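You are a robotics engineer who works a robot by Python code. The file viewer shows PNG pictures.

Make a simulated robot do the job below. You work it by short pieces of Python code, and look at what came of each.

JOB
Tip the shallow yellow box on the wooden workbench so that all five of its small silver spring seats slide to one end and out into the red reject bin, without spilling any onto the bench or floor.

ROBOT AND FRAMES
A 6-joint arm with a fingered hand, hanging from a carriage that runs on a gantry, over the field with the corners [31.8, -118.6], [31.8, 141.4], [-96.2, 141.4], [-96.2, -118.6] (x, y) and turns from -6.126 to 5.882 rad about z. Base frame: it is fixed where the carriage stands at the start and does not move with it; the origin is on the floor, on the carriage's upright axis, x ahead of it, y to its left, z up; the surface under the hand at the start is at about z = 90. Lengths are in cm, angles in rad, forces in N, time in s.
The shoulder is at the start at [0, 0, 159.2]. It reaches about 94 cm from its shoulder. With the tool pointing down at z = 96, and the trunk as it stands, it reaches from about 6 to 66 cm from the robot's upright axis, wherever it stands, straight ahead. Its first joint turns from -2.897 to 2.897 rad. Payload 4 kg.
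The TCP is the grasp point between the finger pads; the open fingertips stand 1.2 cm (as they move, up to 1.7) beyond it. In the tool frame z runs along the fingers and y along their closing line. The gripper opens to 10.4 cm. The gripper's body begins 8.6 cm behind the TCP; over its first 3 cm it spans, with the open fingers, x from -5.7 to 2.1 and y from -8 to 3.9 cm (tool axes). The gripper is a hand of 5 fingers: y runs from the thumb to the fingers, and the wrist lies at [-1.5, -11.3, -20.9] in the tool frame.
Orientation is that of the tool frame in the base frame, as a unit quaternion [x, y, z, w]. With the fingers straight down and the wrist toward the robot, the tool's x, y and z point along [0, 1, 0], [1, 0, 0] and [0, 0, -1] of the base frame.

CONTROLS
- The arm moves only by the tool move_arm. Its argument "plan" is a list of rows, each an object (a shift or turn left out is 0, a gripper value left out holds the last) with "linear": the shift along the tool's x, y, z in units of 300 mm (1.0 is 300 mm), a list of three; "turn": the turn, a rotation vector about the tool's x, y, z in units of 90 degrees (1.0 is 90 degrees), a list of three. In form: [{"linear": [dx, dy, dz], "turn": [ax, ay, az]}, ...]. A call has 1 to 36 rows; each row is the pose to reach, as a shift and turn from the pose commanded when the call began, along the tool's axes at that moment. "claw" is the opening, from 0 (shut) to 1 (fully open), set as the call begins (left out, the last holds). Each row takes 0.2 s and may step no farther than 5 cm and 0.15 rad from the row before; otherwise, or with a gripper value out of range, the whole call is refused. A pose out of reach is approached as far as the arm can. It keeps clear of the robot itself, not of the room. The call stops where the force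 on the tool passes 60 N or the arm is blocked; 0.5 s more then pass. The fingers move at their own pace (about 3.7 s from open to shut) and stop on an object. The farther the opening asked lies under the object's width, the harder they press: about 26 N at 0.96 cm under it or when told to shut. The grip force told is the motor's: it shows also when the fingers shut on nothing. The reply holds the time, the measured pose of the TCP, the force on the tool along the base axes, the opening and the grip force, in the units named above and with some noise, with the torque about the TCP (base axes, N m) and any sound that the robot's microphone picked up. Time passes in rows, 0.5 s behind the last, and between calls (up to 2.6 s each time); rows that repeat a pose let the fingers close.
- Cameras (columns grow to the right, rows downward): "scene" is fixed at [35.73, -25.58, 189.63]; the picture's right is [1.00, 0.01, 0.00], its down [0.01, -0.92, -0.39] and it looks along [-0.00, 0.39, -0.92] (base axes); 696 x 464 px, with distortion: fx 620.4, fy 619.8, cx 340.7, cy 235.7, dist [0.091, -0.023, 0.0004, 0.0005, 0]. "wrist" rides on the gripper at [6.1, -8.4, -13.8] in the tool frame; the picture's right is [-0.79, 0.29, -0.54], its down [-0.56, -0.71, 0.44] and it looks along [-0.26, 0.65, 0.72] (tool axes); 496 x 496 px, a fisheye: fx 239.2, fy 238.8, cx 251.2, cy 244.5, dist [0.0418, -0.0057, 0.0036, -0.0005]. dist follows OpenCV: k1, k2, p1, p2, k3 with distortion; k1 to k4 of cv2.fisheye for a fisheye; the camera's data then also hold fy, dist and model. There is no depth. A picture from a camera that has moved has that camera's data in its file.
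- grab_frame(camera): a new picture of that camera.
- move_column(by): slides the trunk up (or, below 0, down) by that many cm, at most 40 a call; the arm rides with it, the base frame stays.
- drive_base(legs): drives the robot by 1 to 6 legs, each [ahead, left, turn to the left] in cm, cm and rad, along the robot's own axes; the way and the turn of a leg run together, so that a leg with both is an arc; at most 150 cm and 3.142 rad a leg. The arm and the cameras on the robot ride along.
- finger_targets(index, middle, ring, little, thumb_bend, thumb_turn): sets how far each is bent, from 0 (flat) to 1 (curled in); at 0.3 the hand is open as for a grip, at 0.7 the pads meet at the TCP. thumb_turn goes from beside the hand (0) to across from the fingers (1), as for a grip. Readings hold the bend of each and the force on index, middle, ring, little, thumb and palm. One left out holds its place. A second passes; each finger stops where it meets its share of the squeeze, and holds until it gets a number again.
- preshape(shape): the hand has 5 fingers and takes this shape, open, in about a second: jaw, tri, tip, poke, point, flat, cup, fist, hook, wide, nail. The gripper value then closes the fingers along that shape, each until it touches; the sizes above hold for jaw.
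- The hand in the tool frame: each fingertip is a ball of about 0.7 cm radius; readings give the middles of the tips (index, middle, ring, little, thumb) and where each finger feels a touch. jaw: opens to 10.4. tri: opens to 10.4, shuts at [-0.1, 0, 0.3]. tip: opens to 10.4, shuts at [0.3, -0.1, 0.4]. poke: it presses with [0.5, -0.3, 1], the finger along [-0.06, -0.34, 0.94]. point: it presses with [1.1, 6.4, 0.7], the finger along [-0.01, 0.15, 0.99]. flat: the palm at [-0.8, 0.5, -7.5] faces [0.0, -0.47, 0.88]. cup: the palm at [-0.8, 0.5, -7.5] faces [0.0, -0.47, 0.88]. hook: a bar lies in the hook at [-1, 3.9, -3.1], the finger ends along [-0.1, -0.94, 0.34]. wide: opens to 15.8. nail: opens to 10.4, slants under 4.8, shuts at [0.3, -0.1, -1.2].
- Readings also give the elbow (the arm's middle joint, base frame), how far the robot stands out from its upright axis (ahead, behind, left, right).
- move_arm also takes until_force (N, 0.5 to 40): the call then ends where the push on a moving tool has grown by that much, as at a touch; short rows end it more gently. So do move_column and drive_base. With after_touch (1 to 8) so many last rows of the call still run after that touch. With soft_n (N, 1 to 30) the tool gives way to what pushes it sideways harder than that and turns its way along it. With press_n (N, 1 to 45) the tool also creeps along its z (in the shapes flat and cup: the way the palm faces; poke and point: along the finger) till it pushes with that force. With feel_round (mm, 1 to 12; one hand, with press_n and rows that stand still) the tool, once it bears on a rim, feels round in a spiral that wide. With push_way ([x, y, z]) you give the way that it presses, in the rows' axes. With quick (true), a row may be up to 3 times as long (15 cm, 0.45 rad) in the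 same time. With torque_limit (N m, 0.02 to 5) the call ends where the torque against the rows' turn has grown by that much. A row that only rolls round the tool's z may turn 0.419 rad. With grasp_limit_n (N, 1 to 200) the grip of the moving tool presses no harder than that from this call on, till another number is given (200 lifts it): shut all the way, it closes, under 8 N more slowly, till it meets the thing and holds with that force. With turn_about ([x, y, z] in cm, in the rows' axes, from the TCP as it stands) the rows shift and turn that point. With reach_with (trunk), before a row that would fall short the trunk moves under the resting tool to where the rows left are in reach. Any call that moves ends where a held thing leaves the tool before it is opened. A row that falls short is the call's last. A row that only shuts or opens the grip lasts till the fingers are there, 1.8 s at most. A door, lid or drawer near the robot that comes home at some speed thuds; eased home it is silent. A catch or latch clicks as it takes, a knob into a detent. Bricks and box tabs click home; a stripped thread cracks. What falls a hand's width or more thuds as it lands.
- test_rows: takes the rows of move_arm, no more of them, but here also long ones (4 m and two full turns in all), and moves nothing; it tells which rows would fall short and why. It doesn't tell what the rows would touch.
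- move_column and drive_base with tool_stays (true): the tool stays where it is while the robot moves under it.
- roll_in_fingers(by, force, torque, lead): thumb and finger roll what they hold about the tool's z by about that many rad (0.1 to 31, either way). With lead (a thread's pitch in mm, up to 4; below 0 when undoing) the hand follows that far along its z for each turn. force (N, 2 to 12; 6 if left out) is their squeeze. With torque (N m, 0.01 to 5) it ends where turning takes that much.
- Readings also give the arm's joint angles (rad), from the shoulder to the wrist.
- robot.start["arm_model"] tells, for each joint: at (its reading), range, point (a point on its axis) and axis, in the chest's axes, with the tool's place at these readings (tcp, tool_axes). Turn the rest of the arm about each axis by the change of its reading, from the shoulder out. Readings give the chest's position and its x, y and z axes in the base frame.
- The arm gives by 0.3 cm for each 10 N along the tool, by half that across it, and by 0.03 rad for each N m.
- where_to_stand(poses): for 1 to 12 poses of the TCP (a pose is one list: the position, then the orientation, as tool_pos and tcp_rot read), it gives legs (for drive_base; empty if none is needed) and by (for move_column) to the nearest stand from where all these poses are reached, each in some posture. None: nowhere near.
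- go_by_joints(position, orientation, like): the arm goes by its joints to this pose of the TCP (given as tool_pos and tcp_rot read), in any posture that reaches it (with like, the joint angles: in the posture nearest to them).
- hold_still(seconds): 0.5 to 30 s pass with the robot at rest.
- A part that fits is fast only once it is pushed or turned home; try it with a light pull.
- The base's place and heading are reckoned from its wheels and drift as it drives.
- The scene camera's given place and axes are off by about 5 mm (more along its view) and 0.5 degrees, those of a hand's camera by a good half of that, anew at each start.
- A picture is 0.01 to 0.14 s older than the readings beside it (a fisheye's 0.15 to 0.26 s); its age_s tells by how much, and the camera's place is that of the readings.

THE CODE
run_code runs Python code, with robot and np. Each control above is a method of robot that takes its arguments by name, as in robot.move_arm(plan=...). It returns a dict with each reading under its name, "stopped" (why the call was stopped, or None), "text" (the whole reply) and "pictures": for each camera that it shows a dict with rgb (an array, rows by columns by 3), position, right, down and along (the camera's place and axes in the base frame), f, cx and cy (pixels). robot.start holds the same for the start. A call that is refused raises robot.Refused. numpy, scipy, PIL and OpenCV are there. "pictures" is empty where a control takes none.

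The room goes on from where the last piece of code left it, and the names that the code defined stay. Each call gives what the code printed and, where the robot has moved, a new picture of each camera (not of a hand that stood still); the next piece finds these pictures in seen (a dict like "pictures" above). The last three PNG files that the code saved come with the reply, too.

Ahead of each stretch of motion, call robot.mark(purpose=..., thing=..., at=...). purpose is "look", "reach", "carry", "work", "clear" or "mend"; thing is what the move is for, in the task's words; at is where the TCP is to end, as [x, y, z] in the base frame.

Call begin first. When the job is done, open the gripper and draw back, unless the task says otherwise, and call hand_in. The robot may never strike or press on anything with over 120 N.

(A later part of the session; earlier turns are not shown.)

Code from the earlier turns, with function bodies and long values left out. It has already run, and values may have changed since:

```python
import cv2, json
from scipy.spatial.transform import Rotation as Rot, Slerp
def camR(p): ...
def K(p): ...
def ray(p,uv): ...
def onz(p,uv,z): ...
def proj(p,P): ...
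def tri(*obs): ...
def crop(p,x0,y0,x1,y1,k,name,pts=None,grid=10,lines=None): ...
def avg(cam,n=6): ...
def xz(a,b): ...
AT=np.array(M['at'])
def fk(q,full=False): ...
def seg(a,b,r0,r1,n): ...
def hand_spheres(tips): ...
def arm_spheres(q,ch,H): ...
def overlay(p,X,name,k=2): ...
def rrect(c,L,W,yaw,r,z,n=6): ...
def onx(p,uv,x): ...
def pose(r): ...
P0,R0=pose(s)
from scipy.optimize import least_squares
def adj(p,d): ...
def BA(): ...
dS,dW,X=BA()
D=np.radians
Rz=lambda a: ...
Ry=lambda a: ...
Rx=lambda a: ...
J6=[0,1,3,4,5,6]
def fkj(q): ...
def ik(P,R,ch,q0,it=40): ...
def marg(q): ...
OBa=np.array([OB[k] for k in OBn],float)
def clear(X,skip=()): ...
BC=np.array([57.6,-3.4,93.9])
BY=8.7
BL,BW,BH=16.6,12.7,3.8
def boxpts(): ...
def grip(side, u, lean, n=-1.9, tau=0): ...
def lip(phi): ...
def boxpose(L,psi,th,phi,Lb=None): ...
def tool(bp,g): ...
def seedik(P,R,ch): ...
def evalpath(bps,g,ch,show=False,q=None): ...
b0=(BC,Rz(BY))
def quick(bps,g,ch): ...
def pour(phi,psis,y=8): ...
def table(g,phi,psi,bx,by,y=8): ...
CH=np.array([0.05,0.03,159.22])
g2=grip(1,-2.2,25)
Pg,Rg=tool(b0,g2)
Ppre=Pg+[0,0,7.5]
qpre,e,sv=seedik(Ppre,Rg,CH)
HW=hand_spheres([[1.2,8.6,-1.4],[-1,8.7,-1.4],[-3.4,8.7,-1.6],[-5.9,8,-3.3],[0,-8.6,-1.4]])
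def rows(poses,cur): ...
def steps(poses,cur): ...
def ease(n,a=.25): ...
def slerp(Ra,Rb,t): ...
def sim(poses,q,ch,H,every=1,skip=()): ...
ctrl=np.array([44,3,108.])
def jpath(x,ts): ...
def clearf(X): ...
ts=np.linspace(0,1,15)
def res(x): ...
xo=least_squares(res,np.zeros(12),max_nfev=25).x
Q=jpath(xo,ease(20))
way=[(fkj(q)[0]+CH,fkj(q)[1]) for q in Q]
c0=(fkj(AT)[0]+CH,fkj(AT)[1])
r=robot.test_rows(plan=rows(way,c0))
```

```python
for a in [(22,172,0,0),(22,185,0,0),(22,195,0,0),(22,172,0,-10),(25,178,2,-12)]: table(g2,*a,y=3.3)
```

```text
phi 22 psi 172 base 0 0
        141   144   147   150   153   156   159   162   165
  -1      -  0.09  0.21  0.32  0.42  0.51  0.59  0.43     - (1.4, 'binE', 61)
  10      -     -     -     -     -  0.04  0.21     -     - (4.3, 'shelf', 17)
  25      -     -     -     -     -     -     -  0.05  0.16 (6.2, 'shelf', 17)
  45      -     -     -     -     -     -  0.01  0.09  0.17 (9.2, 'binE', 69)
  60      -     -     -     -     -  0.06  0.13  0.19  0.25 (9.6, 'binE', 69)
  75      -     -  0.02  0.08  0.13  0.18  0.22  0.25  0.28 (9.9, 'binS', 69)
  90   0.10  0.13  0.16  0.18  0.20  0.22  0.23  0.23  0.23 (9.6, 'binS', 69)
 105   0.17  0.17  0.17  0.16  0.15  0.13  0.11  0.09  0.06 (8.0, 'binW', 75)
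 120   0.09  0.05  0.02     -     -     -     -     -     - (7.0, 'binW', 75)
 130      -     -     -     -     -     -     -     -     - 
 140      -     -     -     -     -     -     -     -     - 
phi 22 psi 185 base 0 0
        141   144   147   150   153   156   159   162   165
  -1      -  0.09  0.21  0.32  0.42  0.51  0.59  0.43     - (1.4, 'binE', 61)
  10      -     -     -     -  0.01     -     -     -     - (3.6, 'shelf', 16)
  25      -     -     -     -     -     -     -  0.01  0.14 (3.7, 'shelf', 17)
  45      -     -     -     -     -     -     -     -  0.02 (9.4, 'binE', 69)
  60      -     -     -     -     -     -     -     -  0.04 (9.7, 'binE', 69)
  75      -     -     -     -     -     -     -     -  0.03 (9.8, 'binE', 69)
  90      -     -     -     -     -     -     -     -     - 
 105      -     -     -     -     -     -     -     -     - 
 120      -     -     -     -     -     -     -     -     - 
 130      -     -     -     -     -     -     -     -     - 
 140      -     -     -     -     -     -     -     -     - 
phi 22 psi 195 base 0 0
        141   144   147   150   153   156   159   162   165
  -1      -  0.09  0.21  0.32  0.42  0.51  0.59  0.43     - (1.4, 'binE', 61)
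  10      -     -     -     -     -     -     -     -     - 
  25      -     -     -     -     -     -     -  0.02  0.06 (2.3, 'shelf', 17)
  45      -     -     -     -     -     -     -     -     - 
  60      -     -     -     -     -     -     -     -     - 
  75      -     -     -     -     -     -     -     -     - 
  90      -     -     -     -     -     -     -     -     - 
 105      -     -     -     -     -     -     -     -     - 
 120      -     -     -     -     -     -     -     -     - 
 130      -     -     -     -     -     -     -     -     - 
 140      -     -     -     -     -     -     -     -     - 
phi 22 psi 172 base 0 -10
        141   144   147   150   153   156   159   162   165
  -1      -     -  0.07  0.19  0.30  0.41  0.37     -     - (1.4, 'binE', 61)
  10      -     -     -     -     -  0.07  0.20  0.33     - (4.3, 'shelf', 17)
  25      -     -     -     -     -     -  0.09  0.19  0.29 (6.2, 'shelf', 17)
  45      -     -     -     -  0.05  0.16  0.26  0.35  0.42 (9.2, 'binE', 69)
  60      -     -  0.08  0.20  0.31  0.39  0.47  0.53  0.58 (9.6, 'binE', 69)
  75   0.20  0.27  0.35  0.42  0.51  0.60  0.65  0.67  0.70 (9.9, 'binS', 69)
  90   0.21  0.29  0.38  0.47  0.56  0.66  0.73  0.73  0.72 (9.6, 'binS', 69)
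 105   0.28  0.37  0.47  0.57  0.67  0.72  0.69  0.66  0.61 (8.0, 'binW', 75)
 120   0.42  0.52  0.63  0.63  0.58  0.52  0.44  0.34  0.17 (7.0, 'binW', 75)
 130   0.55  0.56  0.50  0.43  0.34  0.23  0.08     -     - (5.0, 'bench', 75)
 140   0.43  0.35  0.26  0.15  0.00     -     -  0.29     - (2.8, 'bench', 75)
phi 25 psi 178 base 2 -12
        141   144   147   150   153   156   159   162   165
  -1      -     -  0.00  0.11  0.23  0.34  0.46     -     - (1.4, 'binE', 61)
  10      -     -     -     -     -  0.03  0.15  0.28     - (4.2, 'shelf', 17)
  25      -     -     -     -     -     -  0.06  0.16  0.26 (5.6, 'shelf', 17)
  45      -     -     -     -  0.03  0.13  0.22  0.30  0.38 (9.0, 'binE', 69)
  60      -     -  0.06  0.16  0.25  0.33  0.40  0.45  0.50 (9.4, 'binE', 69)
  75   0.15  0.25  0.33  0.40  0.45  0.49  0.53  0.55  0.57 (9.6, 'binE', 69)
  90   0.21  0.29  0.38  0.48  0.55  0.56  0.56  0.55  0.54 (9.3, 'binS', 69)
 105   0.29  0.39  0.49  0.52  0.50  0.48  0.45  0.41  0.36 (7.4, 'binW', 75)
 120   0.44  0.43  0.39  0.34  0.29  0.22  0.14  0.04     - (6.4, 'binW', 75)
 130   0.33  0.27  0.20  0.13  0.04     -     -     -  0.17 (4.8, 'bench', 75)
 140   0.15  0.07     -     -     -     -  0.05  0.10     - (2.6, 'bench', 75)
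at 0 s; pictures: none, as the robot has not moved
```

```python
from scipy.interpolate import PchipInterpolator,CubicSpline
PHI=-25;LB=lip(PHI)
def key_c(c,yaw,th,phi=PHI): return np.r_[c,yaw+phi,th,phi]
def key_l(L,psi,th,phi=PHI): return np.r_[boxpose(L,psi,th,phi,LB)[0],psi,th,phi]
def bpk(k): return k[:3],Rz(k[3])@Ry(k[4])@Rz(-k[5])
def spline(keys,n,a=.2,wr=25):
    keys=np.array(keys,float);d=[0]
    for p,q in zip(keys[:-1],keys[1:]):
        A,B=bpk(p),bpk(q);d.append(d[-1]+np.hypot(np.linalg.norm(A[0]-B[0]),wr*Rot.from_matrix(A[1].T@B[1]).magnitude()))
    f=PchipInterpolator(np.array(d)/d[-1],keys);return [bpk(k) for k in f(ease(n,a))]
keysA=[key_c(BC,BY,0),key_c(BC+[-.8,0,4],BY,0),key_c([53.5,-2,102.5],35,0),key_c([49.5,-.5,105],80,2),key_c([46.5,1,106],120,15),key_l([40.5,9.5,102.5],128,40),key_l([40,9.7,102],152,62),key_l([40.5,9.7,100.5],166,76)]
pa=spline(keysA,36,.15)
keysB=[keysA[-1],key_l([41.3,9.7,99],175,90),key_l([41.7,9.7,98.7],178,105),key_l([41.7,9.7,98.7],178,120),key_l([41.5,9.7,98.7],178,138)]
pb=spline(keysB,10)
print(steps([tool(b,g2) for b in pa],tool(b0,g2)))
print(evalpath([b0]+pa+pb,g2,CH,True))
allp=[way[i] for i in(2,4,5,6,7,8,9,11,13,16,19)]+[tool(b,g2) for b in [b0]+pa[3::2]+pb[1::2]]
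print(len(allp))
r=robot.test_rows(plan=rows(allp,c0));print(r['text'])
```

```text
(np.float64(1.8842435073092643), 0.14158385160261275)
0 tilt 0 [55.43 -3.73 92.  ] [-0.27  0.4   0.74  0.87 -0.58  1.14] e 0.00 sv 6.7 (1.4, 'binE', 61) (0.0, 'bench', 166)
1 tilt 0 [55.34 -3.73 92.51] [-0.27  0.39  0.78  0.88 -0.6   1.11] e 0.00 sv 7.2 (1.8, 'binE', 61) (0.5, 'bench', 166)
2 tilt 0 [55.1  -3.73 93.97] [-0.28  0.36  0.88  0.93 -0.64  1.04] e 0.00 sv 8.3 (2.8, 'binE', 60) (1.1, 'wall', 70)
3 tilt 0 [54.69 -3.73 95.81] [-0.29  0.33  1.    0.99 -0.69  0.96] e 0.00 sv 9.5 (3.9, 'bench', 46) (1.5, 'wall', 70)
4 tilt 0 [54.1 -3.7 97.2] [-0.29  0.29  1.11  1.02 -0.73  0.88] e 0.00 sv 10.6 (4.8, 'blue', 46) (2.0, 'wall', 70)
5 tilt 0 [53.38 -3.6  98.47] [-0.27  0.22  1.26  0.98 -0.76  0.78] e 0.00 sv 11.6 (5.4, 'blue', 46) (2.2, 'binE', 111)
6 tilt 0 [52.64 -3.45 99.5 ] [-0.23  0.14  1.4   0.86 -0.79  0.69] e 0.01 sv 10.3 (4.9, 'binE', 69) (1.3, 'binE', 190)
7 tilt 0 [ 51.99  -3.31 100.28] [-0.16  0.07  1.52  0.68 -0.82  0.65] e 0.00 sv 9.1 (3.9, 'binE', 69) (0.6, 'binE', 189)
8 tilt 0 [ 51.44  -3.23 100.88] [-0.08  0.02  1.59  0.5  -0.84  0.63] e 0.00 sv 8.4 (3.4, 'binE', 69) (1.0, 'binE', 188)
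9 tilt 0 [ 50.95  -3.18 101.39] [ 0.   -0.01  1.64  0.29 -0.87  0.63] e 0.00 sv 7.9 (3.3, 'binE', 69) (1.5, 'binE', 186)
10 tilt 0 [ 50.51  -3.13 101.83] [ 0.1  -0.02  1.67  0.07 -0.89  0.65] e 0.00 sv 7.6 (3.5, 'binE', 69) (2.0, 'binE', 185)
11 tilt 1 [ 50.11  -3.07 102.23] [ 0.2  -0.02  1.68 -0.17 -0.91  0.67] e 0.00 sv 7.6 (3.8, 'binE', 69) (2.4, 'binE', 184)
12 tilt 1 [ 49.75  -2.99 102.57] [ 0.29  0.01  1.67 -0.41 -0.92  0.7 ] e 0.00 sv 7.7 (4.2, 'binS', 69) (2.7, 'binE', 182)
13 tilt 1 [ 49.43  -2.89 102.87] [ 0.37  0.04  1.64 -0.63 -0.92  0.73] e 0.00 sv 8.1 (4.5, 'binS', 69) (3.0, 'binE', 178)
14 tilt 2 [ 49.13  -2.75 103.13] [ 0.42  0.09  1.6  -0.82 -0.92  0.76] e 0.00 sv 8.6 (4.8, 'binS', 69) (3.1, 'binE', 171)
15 tilt 3 [ 48.84  -2.57 103.37] [ 0.46  0.14  1.55 -0.98 -0.92  0.77] e 0.00 sv 9.1 (5.1, 'binS', 69) (3.2, 'binE', 167)
16 tilt 4 [ 48.58  -2.38 103.58] [ 0.48  0.2   1.5  -1.12 -0.93  0.77] e 0.00 sv 9.5 (5.6, 'binS', 69) (3.1, 'binE', 243)
17 tilt 6 [ 48.35  -2.17 103.79] [ 0.48  0.25  1.45 -1.23 -0.95  0.75] e 0.00 sv 9.7 (6.0, 'stamp', 69) (3.0, 'binE', 240)
18 tilt 9 [ 48.13  -1.94 104.02] [ 0.47  0.3   1.41 -1.32 -0.97  0.73] e 0.00 sv 9.6 (6.3, 'stamp', 69) (2.8, 'binE', 238)
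19 tilt 11 [ 47.91  -1.69 104.28] [ 0.45  0.34  1.37 -1.4  -1.    0.7 ] e 0.00 sv 9.4 (6.7, 'stamp', 69) (2.6, 'binE', 236)
20 tilt 14 [ 47.7   -1.41 104.59] [ 0.43  0.37  1.35 -1.47 -1.03  0.68] e 0.13 sv 9.1 (7.1, 'stamp', 69) (2.4, 'binE', 234)
21 tilt 17 [ 47.45  -1.12 104.99] [ 0.41  0.4   1.34 -1.47 -1.06  0.66] e 2.57 sv 8.7 (8.0, 'stamp', 69) (2.1, 'binE', 232)
22 tilt 21 [ 47.14  -0.83 105.56] [ 0.38  0.42  1.36 -1.47 -1.1   0.65] e 5.19 sv 8.2 (7.3, 'shelf', 73) (1.9, 'binE', 230)
23 tilt 25 [ 46.82  -0.53 106.24] [ 0.36  0.43  1.39 -1.47 -1.14  0.65] e 7.94 sv 7.5 (6.4, 'shelf', 73) (1.8, 'binE', 229)
24 tilt 30 [ 46.52  -0.19 106.98] [ 0.33  0.43  1.44 -1.47 -1.18  0.66] e 10.65 sv 6.8 (5.6, 'shelf', 72) (1.9, 'binE', 229)
25 tilt 34 [ 46.29   0.22 107.72] [ 0.3   0.43  1.49 -1.47 -1.21  0.65] e 13.04 sv 6.0 (5.1, 'shelf', 71) (2.1, 'binE', 228)
26 tilt 39 [ 46.17   0.72 108.42] [ 0.27  0.42  1.55 -1.47 -1.24  0.63] e 14.73 sv 5.3 (4.8, 'shelf', 71) (2.3, 'binE', 228)
27 tilt 43 [ 46.15   1.37 109.08] [ 0.24  0.4   1.6  -1.47 -1.26  0.59] e 15.53 sv 4.6 (5.0, 'shelf', 71) (2.5, 'binE', 228)
28 tilt 47 [ 46.17   2.3  109.81] [ 0.2   0.38  1.67 -1.47 -1.29  0.52] e 15.56 sv 3.9 (5.3, 'peg', 54) (2.7, 'binE', 228)
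29 tilt 52 [ 46.17   3.37 110.51] [ 0.16  0.34  1.74 -1.47 -1.31  0.43] e 14.41 sv 3.2 (5.8, 'shelf', 60) (2.9, 'binE', 228)
30 tilt 57 [ 46.13   4.46 111.1 ] [ 0.13  0.29  1.82 -1.47 -1.33  0.27] e 11.37 sv 2.5 (6.9, 'shelf', 60) (3.0, 'binE', 229)
31 tilt 61 [ 46.     5.45 111.49] [ 0.09  0.21  1.9  -1.47 -1.34 -0.01] e 4.40 sv 1.9 (10.0, 'shelf', 59) (2.9, 'binE', 229)
32 tilt 66 [ 45.77   6.24 111.65] [ 0.06  0.08  1.99 -1.17 -1.32 -0.52] e 0.00 sv 1.7 (9.8, 'binE', 24) (2.8, 'binE', 229)
33 tilt 70 [ 45.44   6.9  111.67] [ 0.01 -0.02  2.04 -0.83 -1.27 -0.91] e 0.00 sv 2.0 (9.6, 'binE', 24) (2.6, 'binE', 229)
34 tilt 73 [ 45.14   7.37 111.6 ] [-0.02 -0.08  2.06 -0.67 -1.21 -1.11] e 0.00 sv 2.6 (9.4, 'binE', 24) (2.5, 'binE', 229)
35 tilt 75 [ 44.93   7.65 111.52] [-0.03 -0.11  2.07 -0.61 -1.16 -1.2 ] e 0.00 sv 3.0 (9.2, 'binE', 24) (2.4, 'binE', 229)
36 tilt 76 [ 44.86   7.75 111.49] [-0.03 -0.12  2.07 -0.6  -1.15 -1.22] e 0.00 sv 3.1 (9.1, 'binE', 24) (2.3, 'binE', 229)
37 tilt 78 [ 44.63   7.98 111.33] [-0.04 -0.15  2.07 -0.56 -1.09 -1.3 ] e 0.00 sv 3.6 (8.9, 'binE', 24) (2.1, 'binE', 229)
38 tilt 84 [ 43.93   8.44 111.01] [-0.04 -0.22  2.08 -0.5  -0.94 -1.46] e 0.00 sv 4.7 (8.5, 'binE', 24) (1.9, 'binE', 229)
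39 tilt 91 [ 42.97   8.72 110.78] [-0.04 -0.31  2.07 -0.44 -0.75 -1.62] e 0.00 sv 5.5 (8.2, 'binN', 24) (1.5, 'binE', 151)
40 tilt 99 [ 41.68   8.84 110.7 ] [-0.03 -0.39  2.04 -0.4  -0.54 -1.74] e 0.01 sv 5.6 (8.1, 'binN', 24) (1.5, 'binE', 151)
41 tilt 106 [ 40.24   8.91 110.56] [-0.05 -0.45  1.99 -0.35 -0.31 -1.86] e 0.01 sv 5.1 (8.0, 'binN', 24) (1.7, 'binE', 151)
42 tilt 114 [ 38.72   8.96 110.25] [-0.09 -0.5   1.92 -0.29 -0.08 -1.95] e 0.00 sv 4.1 (7.6, 'binN', 21) (1.9, 'binE', 151)
43 tilt 121 [ 37.2    9.01 109.79] [-0.13 -0.52  1.82 -0.25  0.16 -2.02] e 0.00 sv 3.1 (6.9, 'binN', 21) (2.0, 'binE', 69)
44 tilt 129 [ 35.75   9.06 109.13] [-0.16 -0.52  1.69 -0.24  0.4  -2.1 ] e 0.00 sv 2.0 (6.0, 'binW', 21) (2.1, 'binE', 69)
45 tilt 135 [ 34.49   9.1  108.37] [-0.14 -0.49  1.55 -0.3   0.61 -2.2 ] e 0.00 sv 1.1 (5.2, 'binW', 21) (2.1, 'binE', 69)
46 tilt 138 [ 33.98   9.12 108.01] [-0.08 -0.47  1.47 -0.4   0.7  -2.29] e 0.00 sv 0.8 (4.7, 'parts', 75) (2.2, 'binE', 69)
[15.56  0.    0.78  1.4 ]
34
would fall short: row 22, 23, 24, 25, 26, 27 (row 22: joint 4 at its end (1 is at the shoulder); short by 1.3 cm and 0.244 rad; another posture of the arm reaches the last pose; with reach_with the robot looks for a place from which the rows are in reach)
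fingertips at the last pose, as now bent (base frame): [[36.5, 13.8, 105.5], [36.0, 14.7, 107.3], [35.0, 15.6, 108.9], [32.5, 16.6, 110.4], [32.1, 3.8, 109.7]]
at 0 s; pictures: scene, wrist
```

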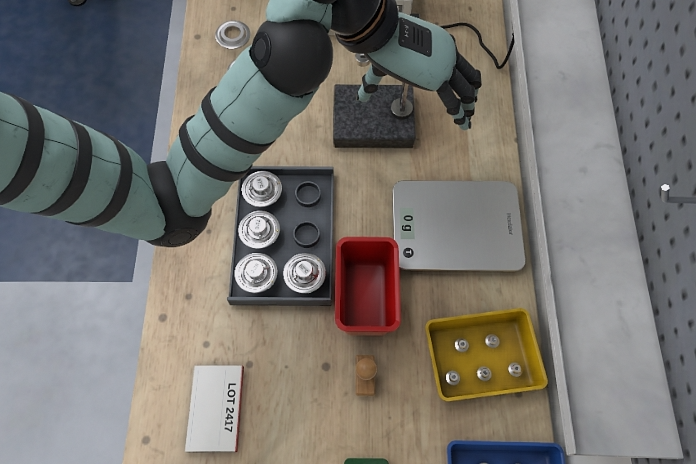

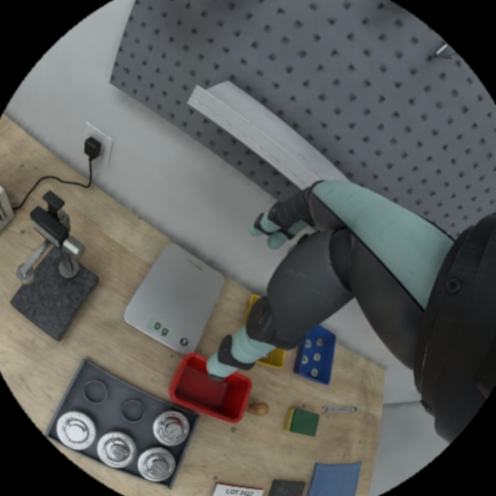

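```python
def mk(phi,psiE,yl=3.6):
    global LB
    LB=lip(phi)
    kc=lambda c,y,t:key_c(c,y,t,phi);kl=lambda L,p,t:key_l(L,p,t,phi)
    A=[kc(BC,BY,0),kc(BC+[-.8,0,4.5],BY,0),kc([54,-1.8,103.3],30,0),kc([51,1,105],70,2),kc([49,3.5,105.5],105,12),kl([40,yl,104],psiE-17,35),kl([40,yl,102.5],psiE-5,57),kl([40.5,yl,100.5],psiE,76)]
    B=[A[-1],kl([41.3,yl,99],psiE,90),kl([41.7,yl,98.7],psiE,105),kl([41.7,yl,98.7],psiE,120),kl([41.5,yl,98.7],psiE,136)]
    return A,B
for phi,psiE in [(25,168),(30,166)]:
    A,B=mk(phi,psiE);bps=[b0]+spline(A,14,.02)+spline(B,5,.02);res=[]
    for x in (-5,0,4,8,12,16):
        for y in (-10,-14,-18,-22,-26,-30):
            for z in (153,156,159.2,162):
                o=quick(bps,g2,np.array([x,y,z],float))
                if o: res.append((round(o[0],2),round(o[1],1),x,y,z))
    print(phi,psiE,[tuple(map(float,r)) for r in sorted(res)[::-1][:30]])
```

```text
25 168 [(0.22, 4.0, -5.0, -10.0, 153.0), (0.15, 0.5, 4.0, -14.0, 159.2), (0.14, 2.2, 0.0, -14.0, 156.0), (0.07, 4.0, 0.0, -10.0, 153.0), (0.02, 2.6, 0.0, -10.0, 156.0), (0.02, 2.6, 0.0, -14.0, 153.0)]
30 166 [(0.15, 3.3, -5.0, -10.0, 153.0), (0.13, 1.4, 0.0, -14.0, 156.0), (0.06, 3.7, 0.0, -10.0, 153.0), (0.02, 2.7, 0.0, -14.0, 153.0), (0.02, 1.2, 4.0, -14.0, 156.0)]
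at 0 s; pictures: none, as the robot has not moved
```

```python
A,B=mk(25,168);bps=[b0]+spline(A,16,.02)+spline(B,6,.02)
for ch in ([4,-14,159.2],[4,-20,156],[-5,-12,153]):
    print(ch);evalpath(bps,g2,np.array(ch,float),True)
```

```text
0 sv 10.0 (4.8, 'binE', 69) (1.6, 'binE', 190)
4 tilt 0 [ 51.33  -2.45 102.15] [-0.58  0.04  1.62  1.   -0.86  0.55] e 0.00 sv 8.5 (4.2, 'binE', 69) (2.3, 'binE', 188)
5 tilt 1 [ 50.78  -1.94 102.68] [-0.48 -0.04  1.72  0.7  -0.9   0.54] e 0.00 sv 7.3 (4.3, 'binE', 69) (2.8, 'binE', 186)
6 tilt 2 [ 50.38  -1.37 103.06] [-0.34 -0.08  1.77  0.32 -0.93  0.56] e 0.00 sv 6.7 (4.6, 'binE', 69) (3.1, 'binE', 184)
7 tilt 3 [ 50.08  -0.63 103.33] [-0.19 -0.08  1.78 -0.05 -0.94  0.59] e 0.00 sv 6.6 (4.8, 'binE', 69) (3.2, 'binE', 177)
8 tilt 6 [ 49.9    0.32 103.56] [-0.09 -0.05  1.76 -0.36 -0.95  0.58] e 0.00 sv 6.9 (4.9, 'binS', 69) (2.5, 'binE', 168)
9 tilt 10 [ 49.81   1.02 103.88] [-0.03 -0.01  1.73 -0.58 -0.94  0.53] e 0.00 sv 7.2 (4.9, 'binS', 69) (2.1, 'binE', 166)
10 tilt 16 [ 49.82   0.83 104.8 ] [ 0.01  0.02  1.74 -0.72 -0.94  0.44] e 0.00 sv 7.3 (5.6, 'binS', 69) (2.1, 'binE', 243)
11 tilt 25 [ 49.92  -0.26 107.08] [ 0.05  0.01  1.81 -0.82 -0.94  0.31] e 0.00 sv 6.9 (7.8, 'binE', 69) (3.0, 'binE', 243)
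12 tilt 34 [ 49.83  -0.89 109.13] [ 0.07 -0.02  1.89 -0.84 -0.9   0.14] e 0.00 sv 6.7 (8.7, 'peg', 54) (3.5, 'binE', 166)
13 tilt 44 [ 49.24   0.14 110.33] [ 0.03 -0.09  1.95 -0.76 -0.82 -0.09] e 0.01 sv 6.8 (9.1, 'peg', 57) (3.3, 'binE', 167)
14 tilt 55 [ 48.16   1.82 111.25] [-0.04 -0.17  1.99 -0.62 -0.68 -0.34] e 0.00 sv 7.0 (9.7, 'shelf', 54) (3.1, 'binE', 167)
15 tilt 66 [ 46.79   2.81 111.6 ] [-0.1  -0.27  2.   -0.51 -0.49 -0.58] e 0.00 sv 7.1 (10.4, 'shelf', 54) (2.8, 'binE', 167)
16 tilt 76 [ 45.27   3.45 111.49] [-0.15 -0.35  1.96 -0.43 -0.27 -0.77] e 0.00 sv 6.6 (10.2, 'binS', 69) (2.3, 'binE', 167)
17 tilt 86 [ 43.96   3.85 110.94] [-0.25 -0.4   1.89 -0.31 -0.03 -0.94] e 0.00 sv 5.8 (9.5, 'binS', 69) (1.8, 'binE', 87)
18 tilt 96 [ 42.31   4.29 110.71] [-0.35 -0.43  1.79 -0.2   0.23 -1.08] e 0.01 sv 4.7 (9.0, 'binW', 75) (1.5, 'binE', 87)
19 tilt 106 [ 40.43   4.73 110.55] [-0.46 -0.43  1.68 -0.11  0.48 -1.2 ] e 0.00 sv 3.4 (8.0, 'binW', 75) (1.7, 'binE', 87)
20 tilt 116 [ 38.42   5.16 110.1 ] [-0.56 -0.41  1.54 -0.04  0.72 -1.31] e 0.00 sv 2.1 (6.9, 'tray', 75) (1.9, 'binE', 0)
21 tilt 126 [ 36.46   5.56 109.34] [-0.56 -0.36  1.36 -0.12  0.97 -1.5 ] e 0.00 sv 0.7 (4.7, 'tray', 75) (2.0, 'binE', 0)
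22 tilt 136 [ 34.66   5.91 108.26] [-0.9  -0.27  1.11  0.53  1.2  -1.17] e 0.00 sv 0.5 (2.8, 'bench', 75) (2.2, 'binE', 0)
[4, -20, 156]
0 tilt 0 [55.43 -3.73 92.  ] [-0.73  0.6   0.47  1.15 -0.72  1.35] e 0.00 sv 3.8 (1.4, 'binE', 61) (0.0, 'bench', 166)
1 tilt 0 [54.59 -3.73 96.63] [-0.76  0.52  0.8   1.39 -0.8   1.03] e 0.00 sv 6.9 (4.6, 'blue', 46) (1.6, 'wall', 70)
2 tilt 0 [53.28 -3.43 99.65] [-0.77  0.4   1.13  1.47 -0.81  0.72] e 1.17 sv 9.6 (6.4, 'binE', 68) (2.3, 'binE', 190)
3 tilt 0 [ 52.1   -2.9  101.39] [-0.77  0.26  1.42  1.42 -0.83  0.5 ] e 0.00 sv 10.3 (4.8, 'binE', 69) (1.6, 'binE', 190)
4 tilt 0 [ 51.33  -2.45 102.15] [-0.74  0.16  1.59  1.27 -0.88  0.41] e 0.00 sv 8.7 (4.2, 'binE', 69) (2.3, 'binE', 188)
5 tilt 1 [ 50.78  -1.94 102.68] [-0.68  0.07  1.71  1.02 -0.94  0.38] e 0.00 sv 7.2 (4.3, 'binE', 69) (2.8, 'binE', 186)
6 tilt 2 [ 50.38  -1.37 103.06] [-0.57  0.    1.79  0.67 -1.    0.42] e 0.00 sv 6.0 (4.6, 'binE', 69) (3.1, 'binE', 184)
7 tilt 3 [ 50.08  -0.63 103.33] [-0.43 -0.03  1.82  0.26 -1.03  0.5 ] e 0.00 sv 5.5 (4.8, 'binE', 69) (3.2, 'binE', 177)
8 tilt 6 [ 49.9    0.32 103.56] [-0.31 -0.01  1.82 -0.12 -1.05  0.55] e 0.00 sv 5.5 (4.9, 'binS', 69) (2.5, 'binE', 168)
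9 tilt 10 [ 49.81   1.02 103.88] [-0.24  0.02  1.8  -0.39 -1.04  0.54] e 0.00 sv 5.8 (4.9, 'binS', 69) (2.1, 'binE', 166)
10 tilt 16 [ 49.82   0.83 104.8 ] [-0.19  0.05  1.81 -0.56 -1.04  0.47] e 0.00 sv 5.8 (5.6, 'binS', 69) (2.1, 'binE', 243)
11 tilt 25 [ 49.92  -0.26 107.08] [-0.15  0.04  1.88 -0.66 -1.05  0.35] e 0.00 sv 5.3 (7.8, 'binE', 69) (3.0, 'binE', 243)
12 tilt 34 [ 49.83  -0.89 109.13] [-0.15  0.01  1.96 -0.65 -1.02  0.15] e 0.00 sv 5.1 (8.7, 'peg', 54) (3.5, 'binE', 166)
13 tilt 44 [ 49.24   0.14 110.33] [-0.21 -0.05  2.01 -0.52 -0.94 -0.1 ] e 0.01 sv 5.4 (9.1, 'peg', 57) (3.3, 'binE', 167)
14 tilt 55 [ 48.16   1.82 111.25] [-0.31 -0.13  2.05 -0.34 -0.8  -0.38] e 0.00 sv 5.9 (9.7, 'shelf', 54) (3.1, 'binE', 167)
15 tilt 66 [ 46.79   2.81 111.6 ] [-0.41 -0.22  2.05 -0.19 -0.61 -0.61] e 0.00 sv 6.5 (10.4, 'shelf', 54) (2.8, 'binE', 167)
16 tilt 76 [ 45.27   3.45 111.49] [-0.5  -0.29  2.02 -0.08 -0.38 -0.78] e 0.00 sv 6.7 (10.2, 'binS', 69) (2.3, 'binE', 167)
17 tilt 86 [ 43.96   3.85 110.94] [-0.63 -0.34  1.95  0.07 -0.14 -0.92] e 0.01 sv 6.6 (9.5, 'binS', 69) (1.8, 'binE', 87)
18 tilt 96 [ 42.31   4.29 110.71] [-0.76 -0.37  1.86  0.21  0.11 -1.02] e 0.00 sv 6.2 (9.0, 'binW', 75) (1.5, 'binE', 87)
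19 tilt 106 [ 40.43   4.73 110.55] [-0.9  -0.37  1.74  0.35  0.34 -1.1 ] e 0.00 sv 5.6 (8.0, 'binW', 75) (1.7, 'binE', 87)
20 tilt 116 [ 38.42   5.16 110.1 ] [-1.02 -0.34  1.6   0.5   0.56 -1.13] e 0.01 sv 4.8 (6.9, 'tray', 75) (1.9, 'binE', 0)
21 tilt 126 [ 36.46   5.56 109.34] [-1.13 -0.29  1.41  0.66  0.78 -1.13] e 0.00 sv 3.8 (4.7, 'tray', 75) (2.0, 'binE', 0)
22 tilt 136 [ 34.66   5.91 108.26] [-1.23 -0.19  1.13  0.94  0.99 -1.  ] e 0.00 sv 2.4 (2.8, 'bench', 75) (2.2, 'binE', 0)
[-5, -12, 153]
0 tilt 0 [55.43 -3.73 92.  ] [-0.48  0.72  0.36  0.98 -0.62  1.26] e 0.00 sv 2.6 (1.4, 'binE', 61) (0.0, 'bench', 166)
1 tilt 0 [54.59 -3.73 96.63] [-0.5   0.61  0.76  1.21 -0.76  0.94] e 0.00 sv 6.7 (4.6, 'blue', 46) (1.6, 'wall', 70)
2 tilt 0 [53.28 -3.43 99.65] [-0.51  0.48  1.1   1.29 -0.81  0.64] e 0.00 sv 10.0 (6.2, 'blue', 46) (2.3, 'binE', 190)
3 tilt 0 [ 52.1   -2.9  101.39] [-0.48  0.35  1.38  1.18 -0.88  0.44] e 0.00 sv 9.9 (4.8, 'binE', 69) (1.6, 'binE', 190)
4 tilt 0 [ 51.33  -2.45 102.15] [-0.42  0.26  1.54  0.98 -0.96  0.38] e 0.00 sv 7.9 (4.2, 'binE', 69) (2.3, 'binE', 188)
5 tilt 1 [ 50.78  -1.94 102.68] [-0.33  0.18  1.65  0.65 -1.03  0.41] e 0.00 sv 6.3 (4.3, 'binE', 69) (2.8, 'binE', 186)
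6 tilt 2 [ 50.38  -1.37 103.06] [-0.2   0.15  1.7   0.21 -1.08  0.54] e 0.00 sv 5.5 (4.6, 'binE', 69) (3.1, 'binE', 184)
7 tilt 3 [ 50.08  -0.63 103.33] [-0.07  0.17  1.69 -0.26 -1.09  0.69] e 0.00 sv 5.6 (4.8, 'binE', 69) (3.2, 'binE', 177)
8 tilt 6 [ 49.9    0.32 103.56] [ 0.01  0.22  1.64 -0.6  -1.06  0.74] e 0.00 sv 6.4 (4.9, 'binS', 69) (2.5, 'binE', 168)
9 tilt 10 [ 49.81   1.02 103.88] [ 0.05  0.27  1.59 -0.81 -1.03  0.7 ] e 0.00 sv 7.3 (4.9, 'binS', 69) (2.1, 'binE', 166)
10 tilt 16 [ 49.82   0.83 104.8 ] [ 0.08  0.3   1.58 -0.95 -1.01  0.63] e 0.00 sv 7.7 (5.6, 'binS', 69) (2.1, 'binE', 243)
11 tilt 25 [ 49.92  -0.26 107.08] [ 0.11  0.31  1.65 -1.05 -1.    0.52] e 0.00 sv 7.5 (7.8, 'binE', 69) (3.0, 'binE', 243)
12 tilt 34 [ 49.83  -0.89 109.13] [ 0.12  0.28  1.73 -1.07 -0.97  0.36] e 0.00 sv 7.3 (8.7, 'peg', 54) (3.5, 'binE', 166)
13 tilt 44 [ 49.24   0.14 110.33] [ 0.1   0.22  1.82 -1.   -0.9   0.14] e 0.00 sv 7.4 (9.1, 'peg', 57) (3.3, 'binE', 167)
14 tilt 55 [ 48.16   1.82 111.25] [ 0.06  0.12  1.9  -0.87 -0.81 -0.13] e 0.01 sv 7.6 (9.7, 'shelf', 54) (3.1, 'binE', 167)
15 tilt 66 [ 46.79   2.81 111.6 ] [ 0.03  0.01  1.94 -0.73 -0.65 -0.4 ] e 0.00 sv 8.2 (10.4, 'shelf', 54) (2.8, 'binE', 167)
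16 tilt 76 [ 45.27   3.45 111.49] [-0.   -0.09  1.95 -0.63 -0.46 -0.62] e 0.00 sv 8.7 (10.2, 'binS', 69) (2.3, 'binE', 167)
17 tilt 86 [ 43.96   3.85 110.94] [-0.05 -0.18  1.91 -0.52 -0.25 -0.84] e 0.00 sv 8.7 (9.5, 'binS', 69) (1.8, 'binE', 87)
18 tilt 96 [ 42.31   4.29 110.71] [-0.09 -0.24  1.85 -0.46 -0.01 -1.02] e 0.00 sv 8.2 (9.0, 'binW', 75) (1.5, 'binE', 87)
19 tilt 106 [ 40.43   4.73 110.55] [-0.12 -0.28  1.77 -0.44  0.22 -1.2 ] e 0.01 sv 7.4 (8.0, 'binW', 75) (1.7, 'binE', 87)
20 tilt 116 [ 38.42   5.16 110.1 ] [-0.13 -0.29  1.66 -0.49  0.46 -1.39] e 0.00 sv 6.3 (6.9, 'tray', 75) (1.9, 'binE', 0)
21 tilt 126 [ 36.46   5.56 109.34] [-0.1  -0.26  1.49 -0.64  0.68 -1.64] e 0.00 sv 5.2 (4.7, 'tray', 75) (2.0, 'binE', 0)
22 tilt 136 [ 34.66   5.91 108.26] [-0.02 -0.17  1.24 -0.98  0.85 -2.04] e 0.00 sv 4.0 (2.8, 'bench', 75) (2.2, 'binE', 0)
at 0 s; pictures: none, as the robot has not moved
```

```python
res=[]
for x in (-9,-7,-5,-3):
    for y in (-6,-8,-10,-12,-14):
        for z in (148,150,152,154):
            o=quick(bps,g2,np.array([x,y,z],float))
            if o: res.append((round(o[0],2),round(o[1],1),x,y,z))
print([tuple(map(float,r)) for r in sorted(res)[::-1][:24]])
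```

```text
[(0.24, 3.5, -7.0, -8.0, 152.0), (0.24, 2.6, -9.0, -8.0, 150.0), (0.23, 2.7, -5.0, -10.0, 154.0), (0.22, 1.9, -7.0, -10.0, 152.0), (0.21, 3.8, -9.0, -6.0, 150.0), (0.18, 4.8, -5.0, -8.0, 152.0), (0.18, 3.7, -3.0, -10.0, 154.0), (0.17, 4.4, -7.0, -8.0, 150.0), (0.16, 4.6, -5.0, -10.0, 152.0), (0.16, 4.0, -9.0, -8.0, 148.0), (0.15, 4.4, -7.0, -6.0, 152.0), (0.15, 4.3, -7.0, -10.0, 150.0), (0.15, 3.5, -3.0, -12.0, 154.0), (0.15, 3.5, -9.0, -10.0, 148.0), (0.14, 4.5, -7.0, -6.0, 150.0), (0.14, 3.8, -5.0, -12.0, 152.0), (0.14, 3.1, -7.0, -12.0, 150.0), (0.14, 2.7, -3.0, -14.0, 154.0), (0.14, 2.0, -9.0, -12.0, 148.0), (0.13, 2.2, -5.0, -14.0, 152.0), (0.13, 0.8, -7.0, -14.0, 150.0), (0.12, 4.5, -3.0, -8.0, 152.0), (0.12, 4.0, -9.0, -6.0, 148.0), (0.12, 3.6, -5.0, -8.0, 154.0)]
at 0 s; pictures: none, as the robot has not moved
```

```python
robot.mark(purpose='reach',thing='shallow yellow box',at=[float(v) for v in Pg])
r=robot.drive_base(legs=[[-4,-10,0]]);print(r['stopped'],r['tool_pos'],r['robot x, y, heading'])
r=robot.move_column(by=-5.7);print(r['stopped'],r['tool_pos'])
r=robot.preshape(shape='wide');print(r['text'])
```

```text
None [39.54, 10.01, 128.01] [-4.28, -10.26, 0.0]
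None [39.58, 9.94, 122.23]
t: 3.5
tool_pos: [39.58, 9.94, 122.2]
tcp_rot: [0.707, 0.707, 0.0, 0.0]
contact_force: [0.1, 0.4, 0.1]
wrist_torque: [-0.01, 0.03, -0.01]
width: 15.61
gripper_force: 0.0
shape: wide
bend: [0.12, 0.15, 0.13, 0.0, 0.0, 0.96]
finger forces: [0.0, 0.1, 0.0, 0.0, 0.0, 0.0]
fingertips: [[1.38, 8.33, -1.56], [-1.08, 8.36, -1.41], [-3.43, 8.22, -1.63], [-6.02, 7.59, -3.84], [0.01, -8.46, -1.34]]
joint angles: [-0.403, 0.353, 0.0, 2.197, -0.588, -2.011, 0.871]
elbow: [11.15, -3.55, 119.54]
trunk travel left (down, up): [-48.5, 11.3]
robot x, y, heading: [-4.29, -10.3, 0.0]
stands out: [53.4, 9.4, 27.9, 9.4]
chest position: [-3.99, -10.0, 153.41]
chest axes: [[1.0, 0.0, 0.0], [0.0, 1.0, 0.0], [0.0, 0.0, 1.0]]
at 3 s; pictures: scene, wrist
```

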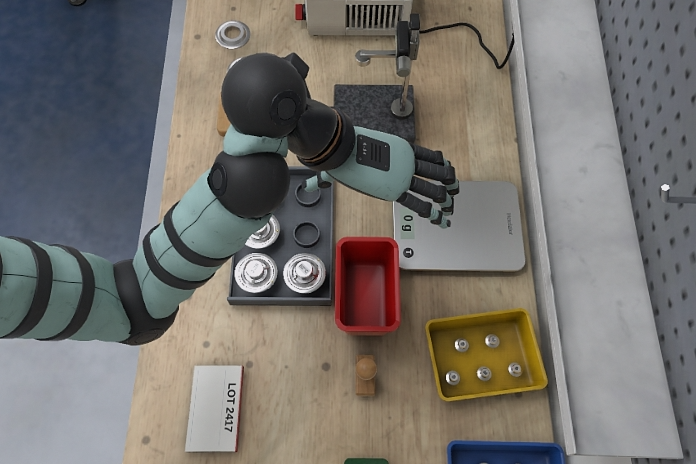

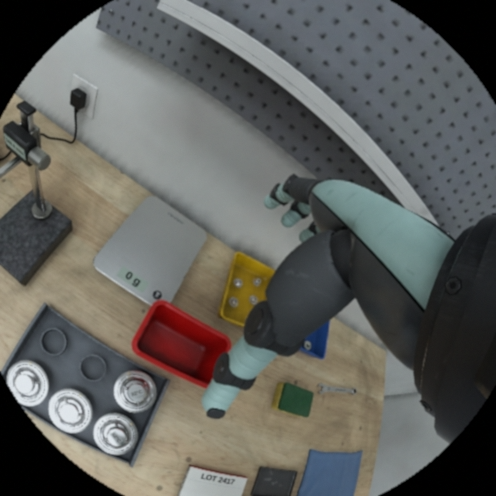

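```python
r1=r;S1=avg('scene');W1=avg('wrist')
P1,R1=pose(r1);tips1=np.array(r1['fingertips'])@R1.T+P1
S1c=adj(S1,dS);W1c=adj(W1,dW)
binO=rrect((39.37,6.5),10,15.55,0,1.8,98);binI=rrect((39.37,6.5),8.45,13.9,0,1.1,98)
crop(W1c,120,240,290,400,7,'a.png',lines=[proj(W1c,rrect(BC,BL,BW,D(BY),1.2,93.9)),proj(W1c,binO)])
crop(W1c,200,240,290,340,12,'b.png')
crop(S1c,290,140,470,245,7,'c.png',pts=proj(S1c,tips1))
CH=np.array(r1['chest position']);HW=hand_spheres(r1['fingertips'])
qpre,e,sv=seedik(Ppre,Rg,CH);print(qpre,e,sv)
def res(x):
    Q=jpath(x,ts);F=[fkj(q) for q in Q];r=[x*.5]
    for a,b in zip(F[:-1],F[1:]): r+= [b[0]-a[0],25*cv2.Rodrigues(a[1].T@b[1])[0][:,0]]
    for t,q in zip(ts[1:-1],Q[1:-1]): r.append([3*max(0,5-clearf(arm_spheres(q,CH,HW)))])
    return np.concatenate(r)
xo=least_squares(res,np.zeros(12),max_nfev=25).x
Q=jpath(xo,ease(19));way=[(fkj(q)[0]+CH,fkj(q)[1]) for q in Q]
for q,w in zip(Q,way): print(w[0],q[J6],'sv %.1f'%np.linalg.svd(fkj(q)[2])[1][-1],clear(arm_spheres(q,CH,HW)))
c0=(fkj(AT)[0]+CH,fkj(AT)[1]);print(c0[0],steps(way,c0))
print(robot.test_rows(plan=rows(way,c0))['text'])
```

```text
[-0.47  0.57  0.    0.92  1.3  -0.79  0.77] 9.631038674369201e-06 8.254829164447914
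[ 39.84   9.66 121.79] [-0.39  0.34  2.19 -0.56 -1.99  0.85] sv 7.5 (8.0, 'shelf', 32)
[ 40.37   8.83 120.62] [-0.36  0.32  2.18 -0.49 -1.94  0.8 ] sv 6.9 (8.1, 'shelf', 21)
[ 41.21   7.76 119.08] [-0.31  0.28  2.16 -0.38 -1.86  0.73] sv 6.0 (8.4, 'shelf', 21)
[ 42.35   6.65 117.53] [-0.27  0.24  2.13 -0.24 -1.76  0.64] sv 4.7 (8.9, 'shelf', 21)
[ 43.69   5.58 116.15] [-0.25  0.21  2.1  -0.08 -1.66  0.56] sv 3.3 (9.2, 'shelf', 20)
[ 45.12   4.52 114.91] [-0.24  0.18  2.07  0.08 -1.57  0.48] sv 1.9 (9.3, 'shelf', 25)
[ 46.54   3.45 113.69] [-0.24  0.16  2.03  0.24 -1.47  0.42] sv 0.5 (9.6, 'shelf', 25)
[ 47.86   2.38 112.36] [-0.26  0.16  1.98  0.39 -1.38  0.36] sv 0.7 (10.1, 'peg', 22)
[ 49.04   1.36 110.89] [-0.28  0.16  1.93  0.54 -1.3   0.33] sv 2.0 (10.0, 'wall', 24)
[ 50.05   0.46 109.27] [-0.31  0.17  1.86  0.69 -1.22  0.3 ] sv 3.2 (9.3, 'wall', 24)
[ 50.89  -0.31 107.54] [-0.34  0.19  1.79  0.82 -1.14  0.3 ] sv 4.4 (9.0, 'wall', 24)
[ 51.59  -0.9  105.78] [-0.37  0.23  1.69  0.94 -1.07  0.31] sv 5.7 (8.6, 'binE', 69)
[ 52.21  -1.36 104.08] [-0.41  0.27  1.59  1.05 -1.01  0.35] sv 7.1 (7.2, 'binE', 69)
[ 52.81  -1.73 102.54] [-0.44  0.32  1.46  1.14 -0.95  0.41] sv 8.6 (6.3, 'binE', 69)
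[ 53.47  -2.11 101.25] [-0.46  0.38  1.32  1.22 -0.89  0.49] sv 10.1 (6.2, 'binE', 69)
[ 54.17  -2.57 100.34] [-0.47  0.45  1.18  1.26 -0.85  0.58] sv 10.6 (6.9, 'binE', 69)
[54.82 -3.1  99.81] [-0.48  0.51  1.05  1.29 -0.82  0.68] sv 9.5 (6.5, 'blue', 46)
[55.27 -3.55 99.57] [-0.47  0.55  0.96  1.3  -0.8   0.75] sv 8.6 (6.1, 'blue', 46)
[55.43 -3.73 99.5 ] [-0.47  0.57  0.92  1.3  -0.79  0.77] sv 8.3 (6.0, 'blue', 46)
[ 39.65   9.98 122.23] (np.float64(2.21551255530115), 0.11870664979687501)
every row is in reach
fingertips at the last pose, as now bent (base frame): [[57.2, -11.9, 101.6], [55.1, -12.2, 100.5], [52.9, -12.4, 99.6], [49.6, -12.3, 100.4], [53.6, 4.5, 100.7]]
at 3 s; pictures: scene, wrist, a.png, b.png, c.png
```

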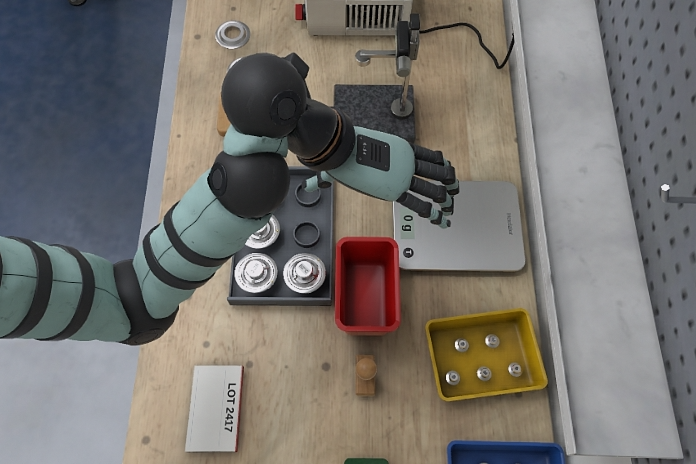

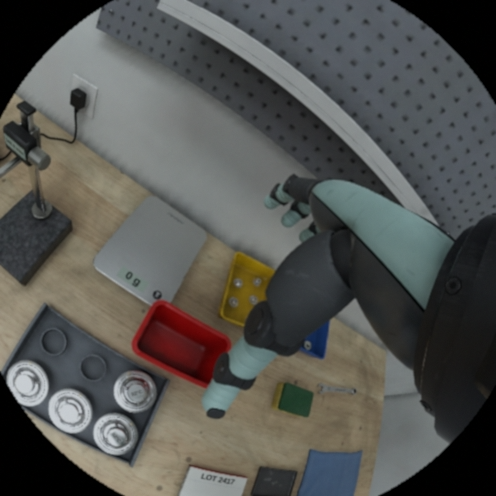

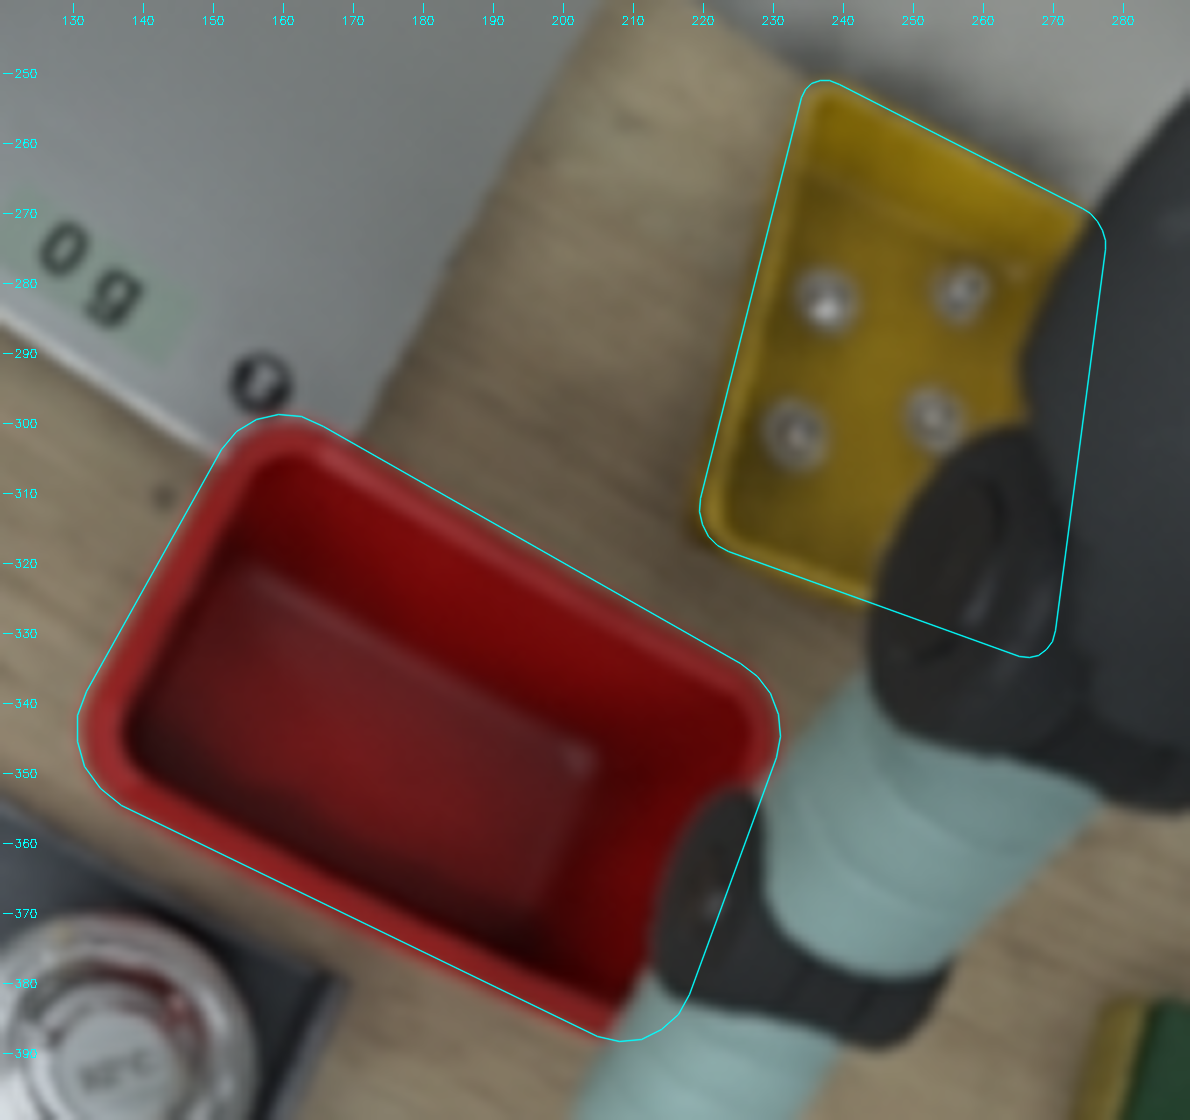

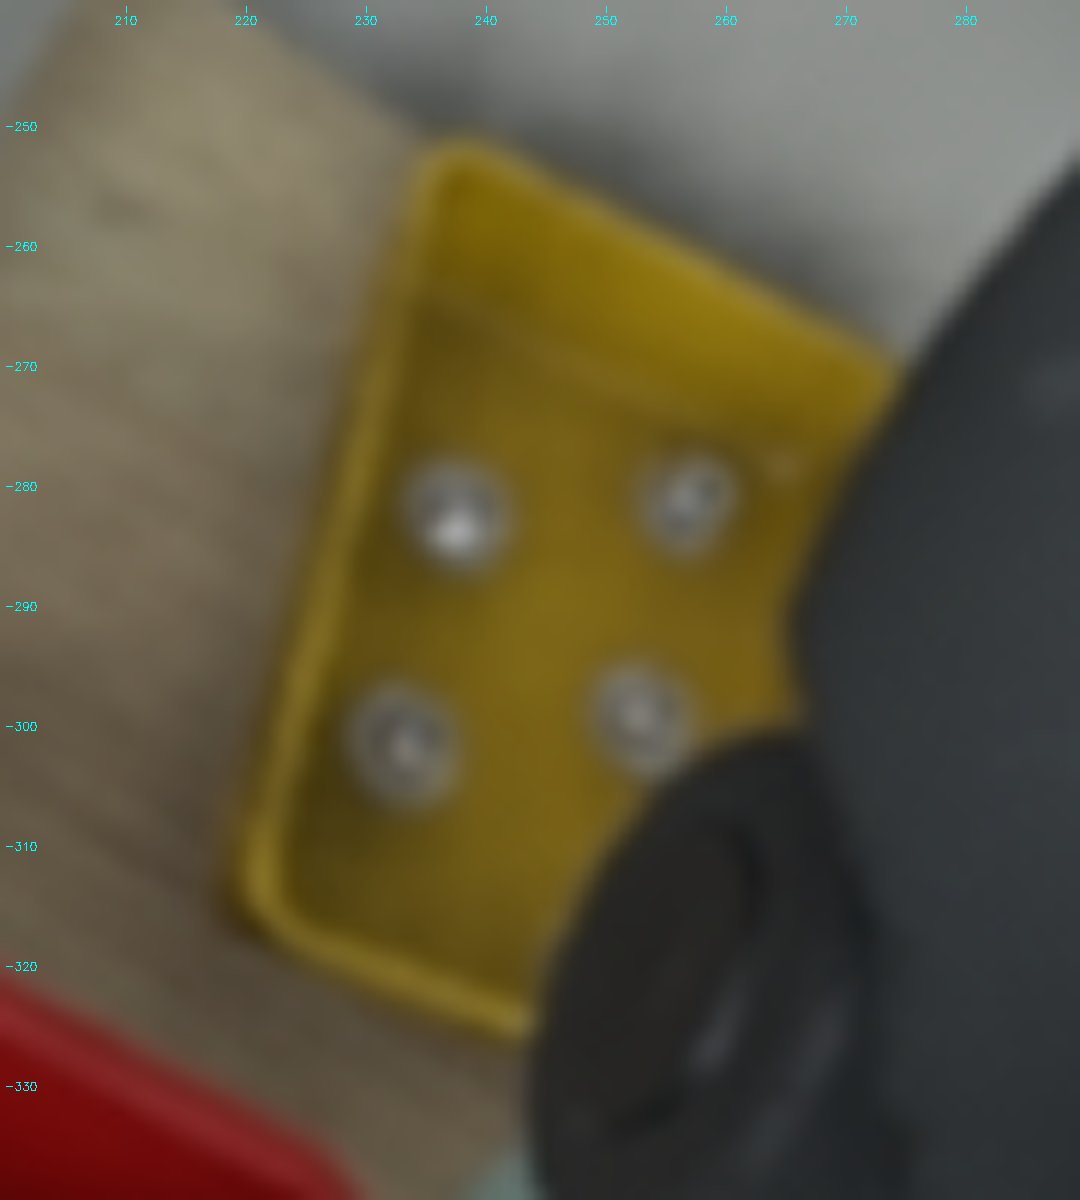

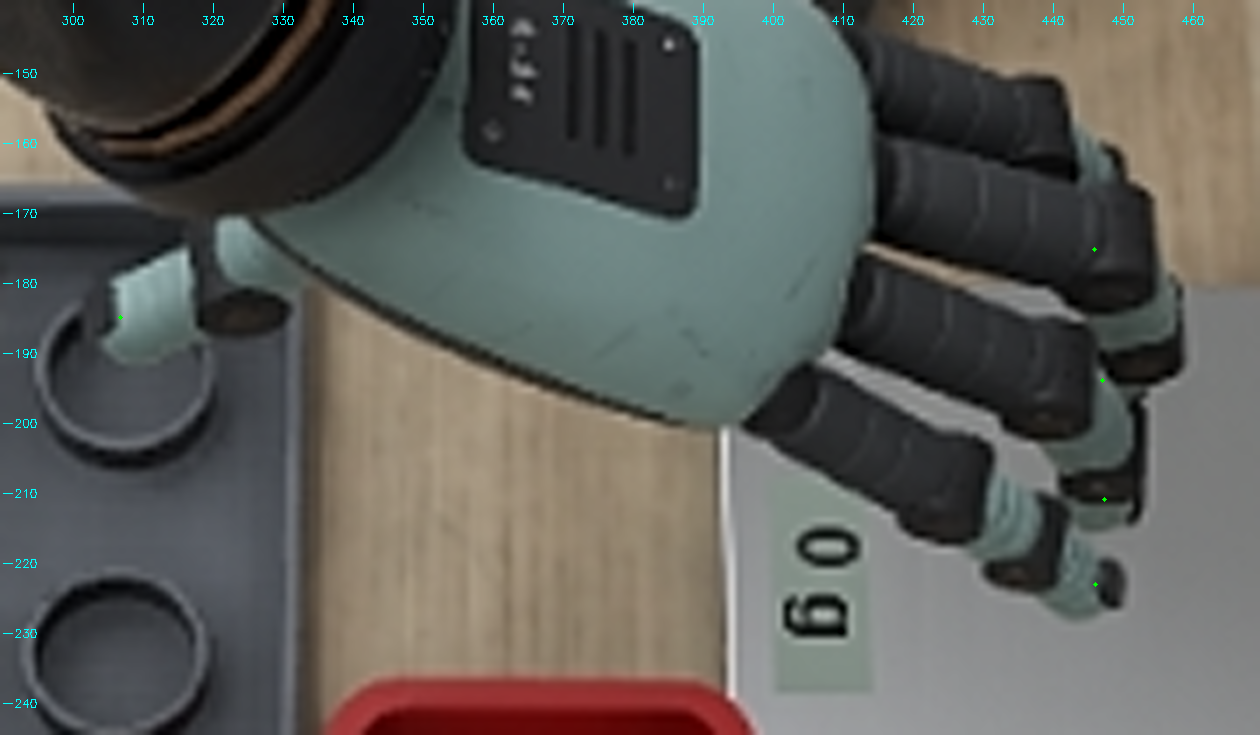

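```python
robot.mark(purpose='reach',thing='shallow yellow box',at=[float(v) for v in Pg])
r=robot.move_arm(plan=rows(way,c0));print(r['text'])
r2=r;S2=avg('scene');W2=avg('wrist');W2c=adj(W2,dW);S2c=adj(S2,dS)
P2,R2=pose(r2);tips2=np.array(r2['fingertips'])@R2.T+P2
crop(W2c,110,130,350,380,5,'a.png',lines=[proj(W2c,rrect(BC,BL,BW,D(BY),1.2,93.9))],pts=proj(W2c,tips2))
print(np.degrees(Rot.from_matrix(R2@Rg.T).as_rotvec()))
```

```text
t: 7.7
tool_pos: [55.31, -3.87, 99.56]
tcp_rot: [0.973, 0.074, 0.216, -0.017]
contact_force: [0.6, 0.1, -0.2]
wrist_torque: [0.0, 0.02, -0.02]
width: 15.73
gripper_force: 0.1
shape: wide
bend: [0.12, 0.14, 0.1, 0.0, 0.0, 0.96]
finger forces: [0.1, 0.0, 0.0, 0.1, 0.0, 0.1]
fingertips: [[1.31, 8.48, -1.8], [-1.03, 8.6, -1.59], [-3.42, 8.55, -1.95], [-6.01, 7.61, -3.82], [0.04, -8.49, -1.42]]
joint angles: [-0.473, 0.565, 0.0, 0.925, 1.302, -0.791, 0.77]
elbow: [16.67, 0.68, 123.59]
joints allow a turn about the tool's z of: [1.571, -3.665]
trunk travel left (down, up): [-48.5, 11.3]
robot x, y, heading: [-4.29, -10.3, 0.0]
stands out: [62.3, 9.8, 27.1, 9.5]
chest position: [-3.98, -10.0, 153.44]
chest axes: [[1.0, 0.0, 0.0001], [0.0, 1.0, 0.0001], [-0.0001, -0.0001, 1.0]]
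[ 0.07 -0.03  0.01]
at 8 s; pictures: scene, wrist, a.png
```

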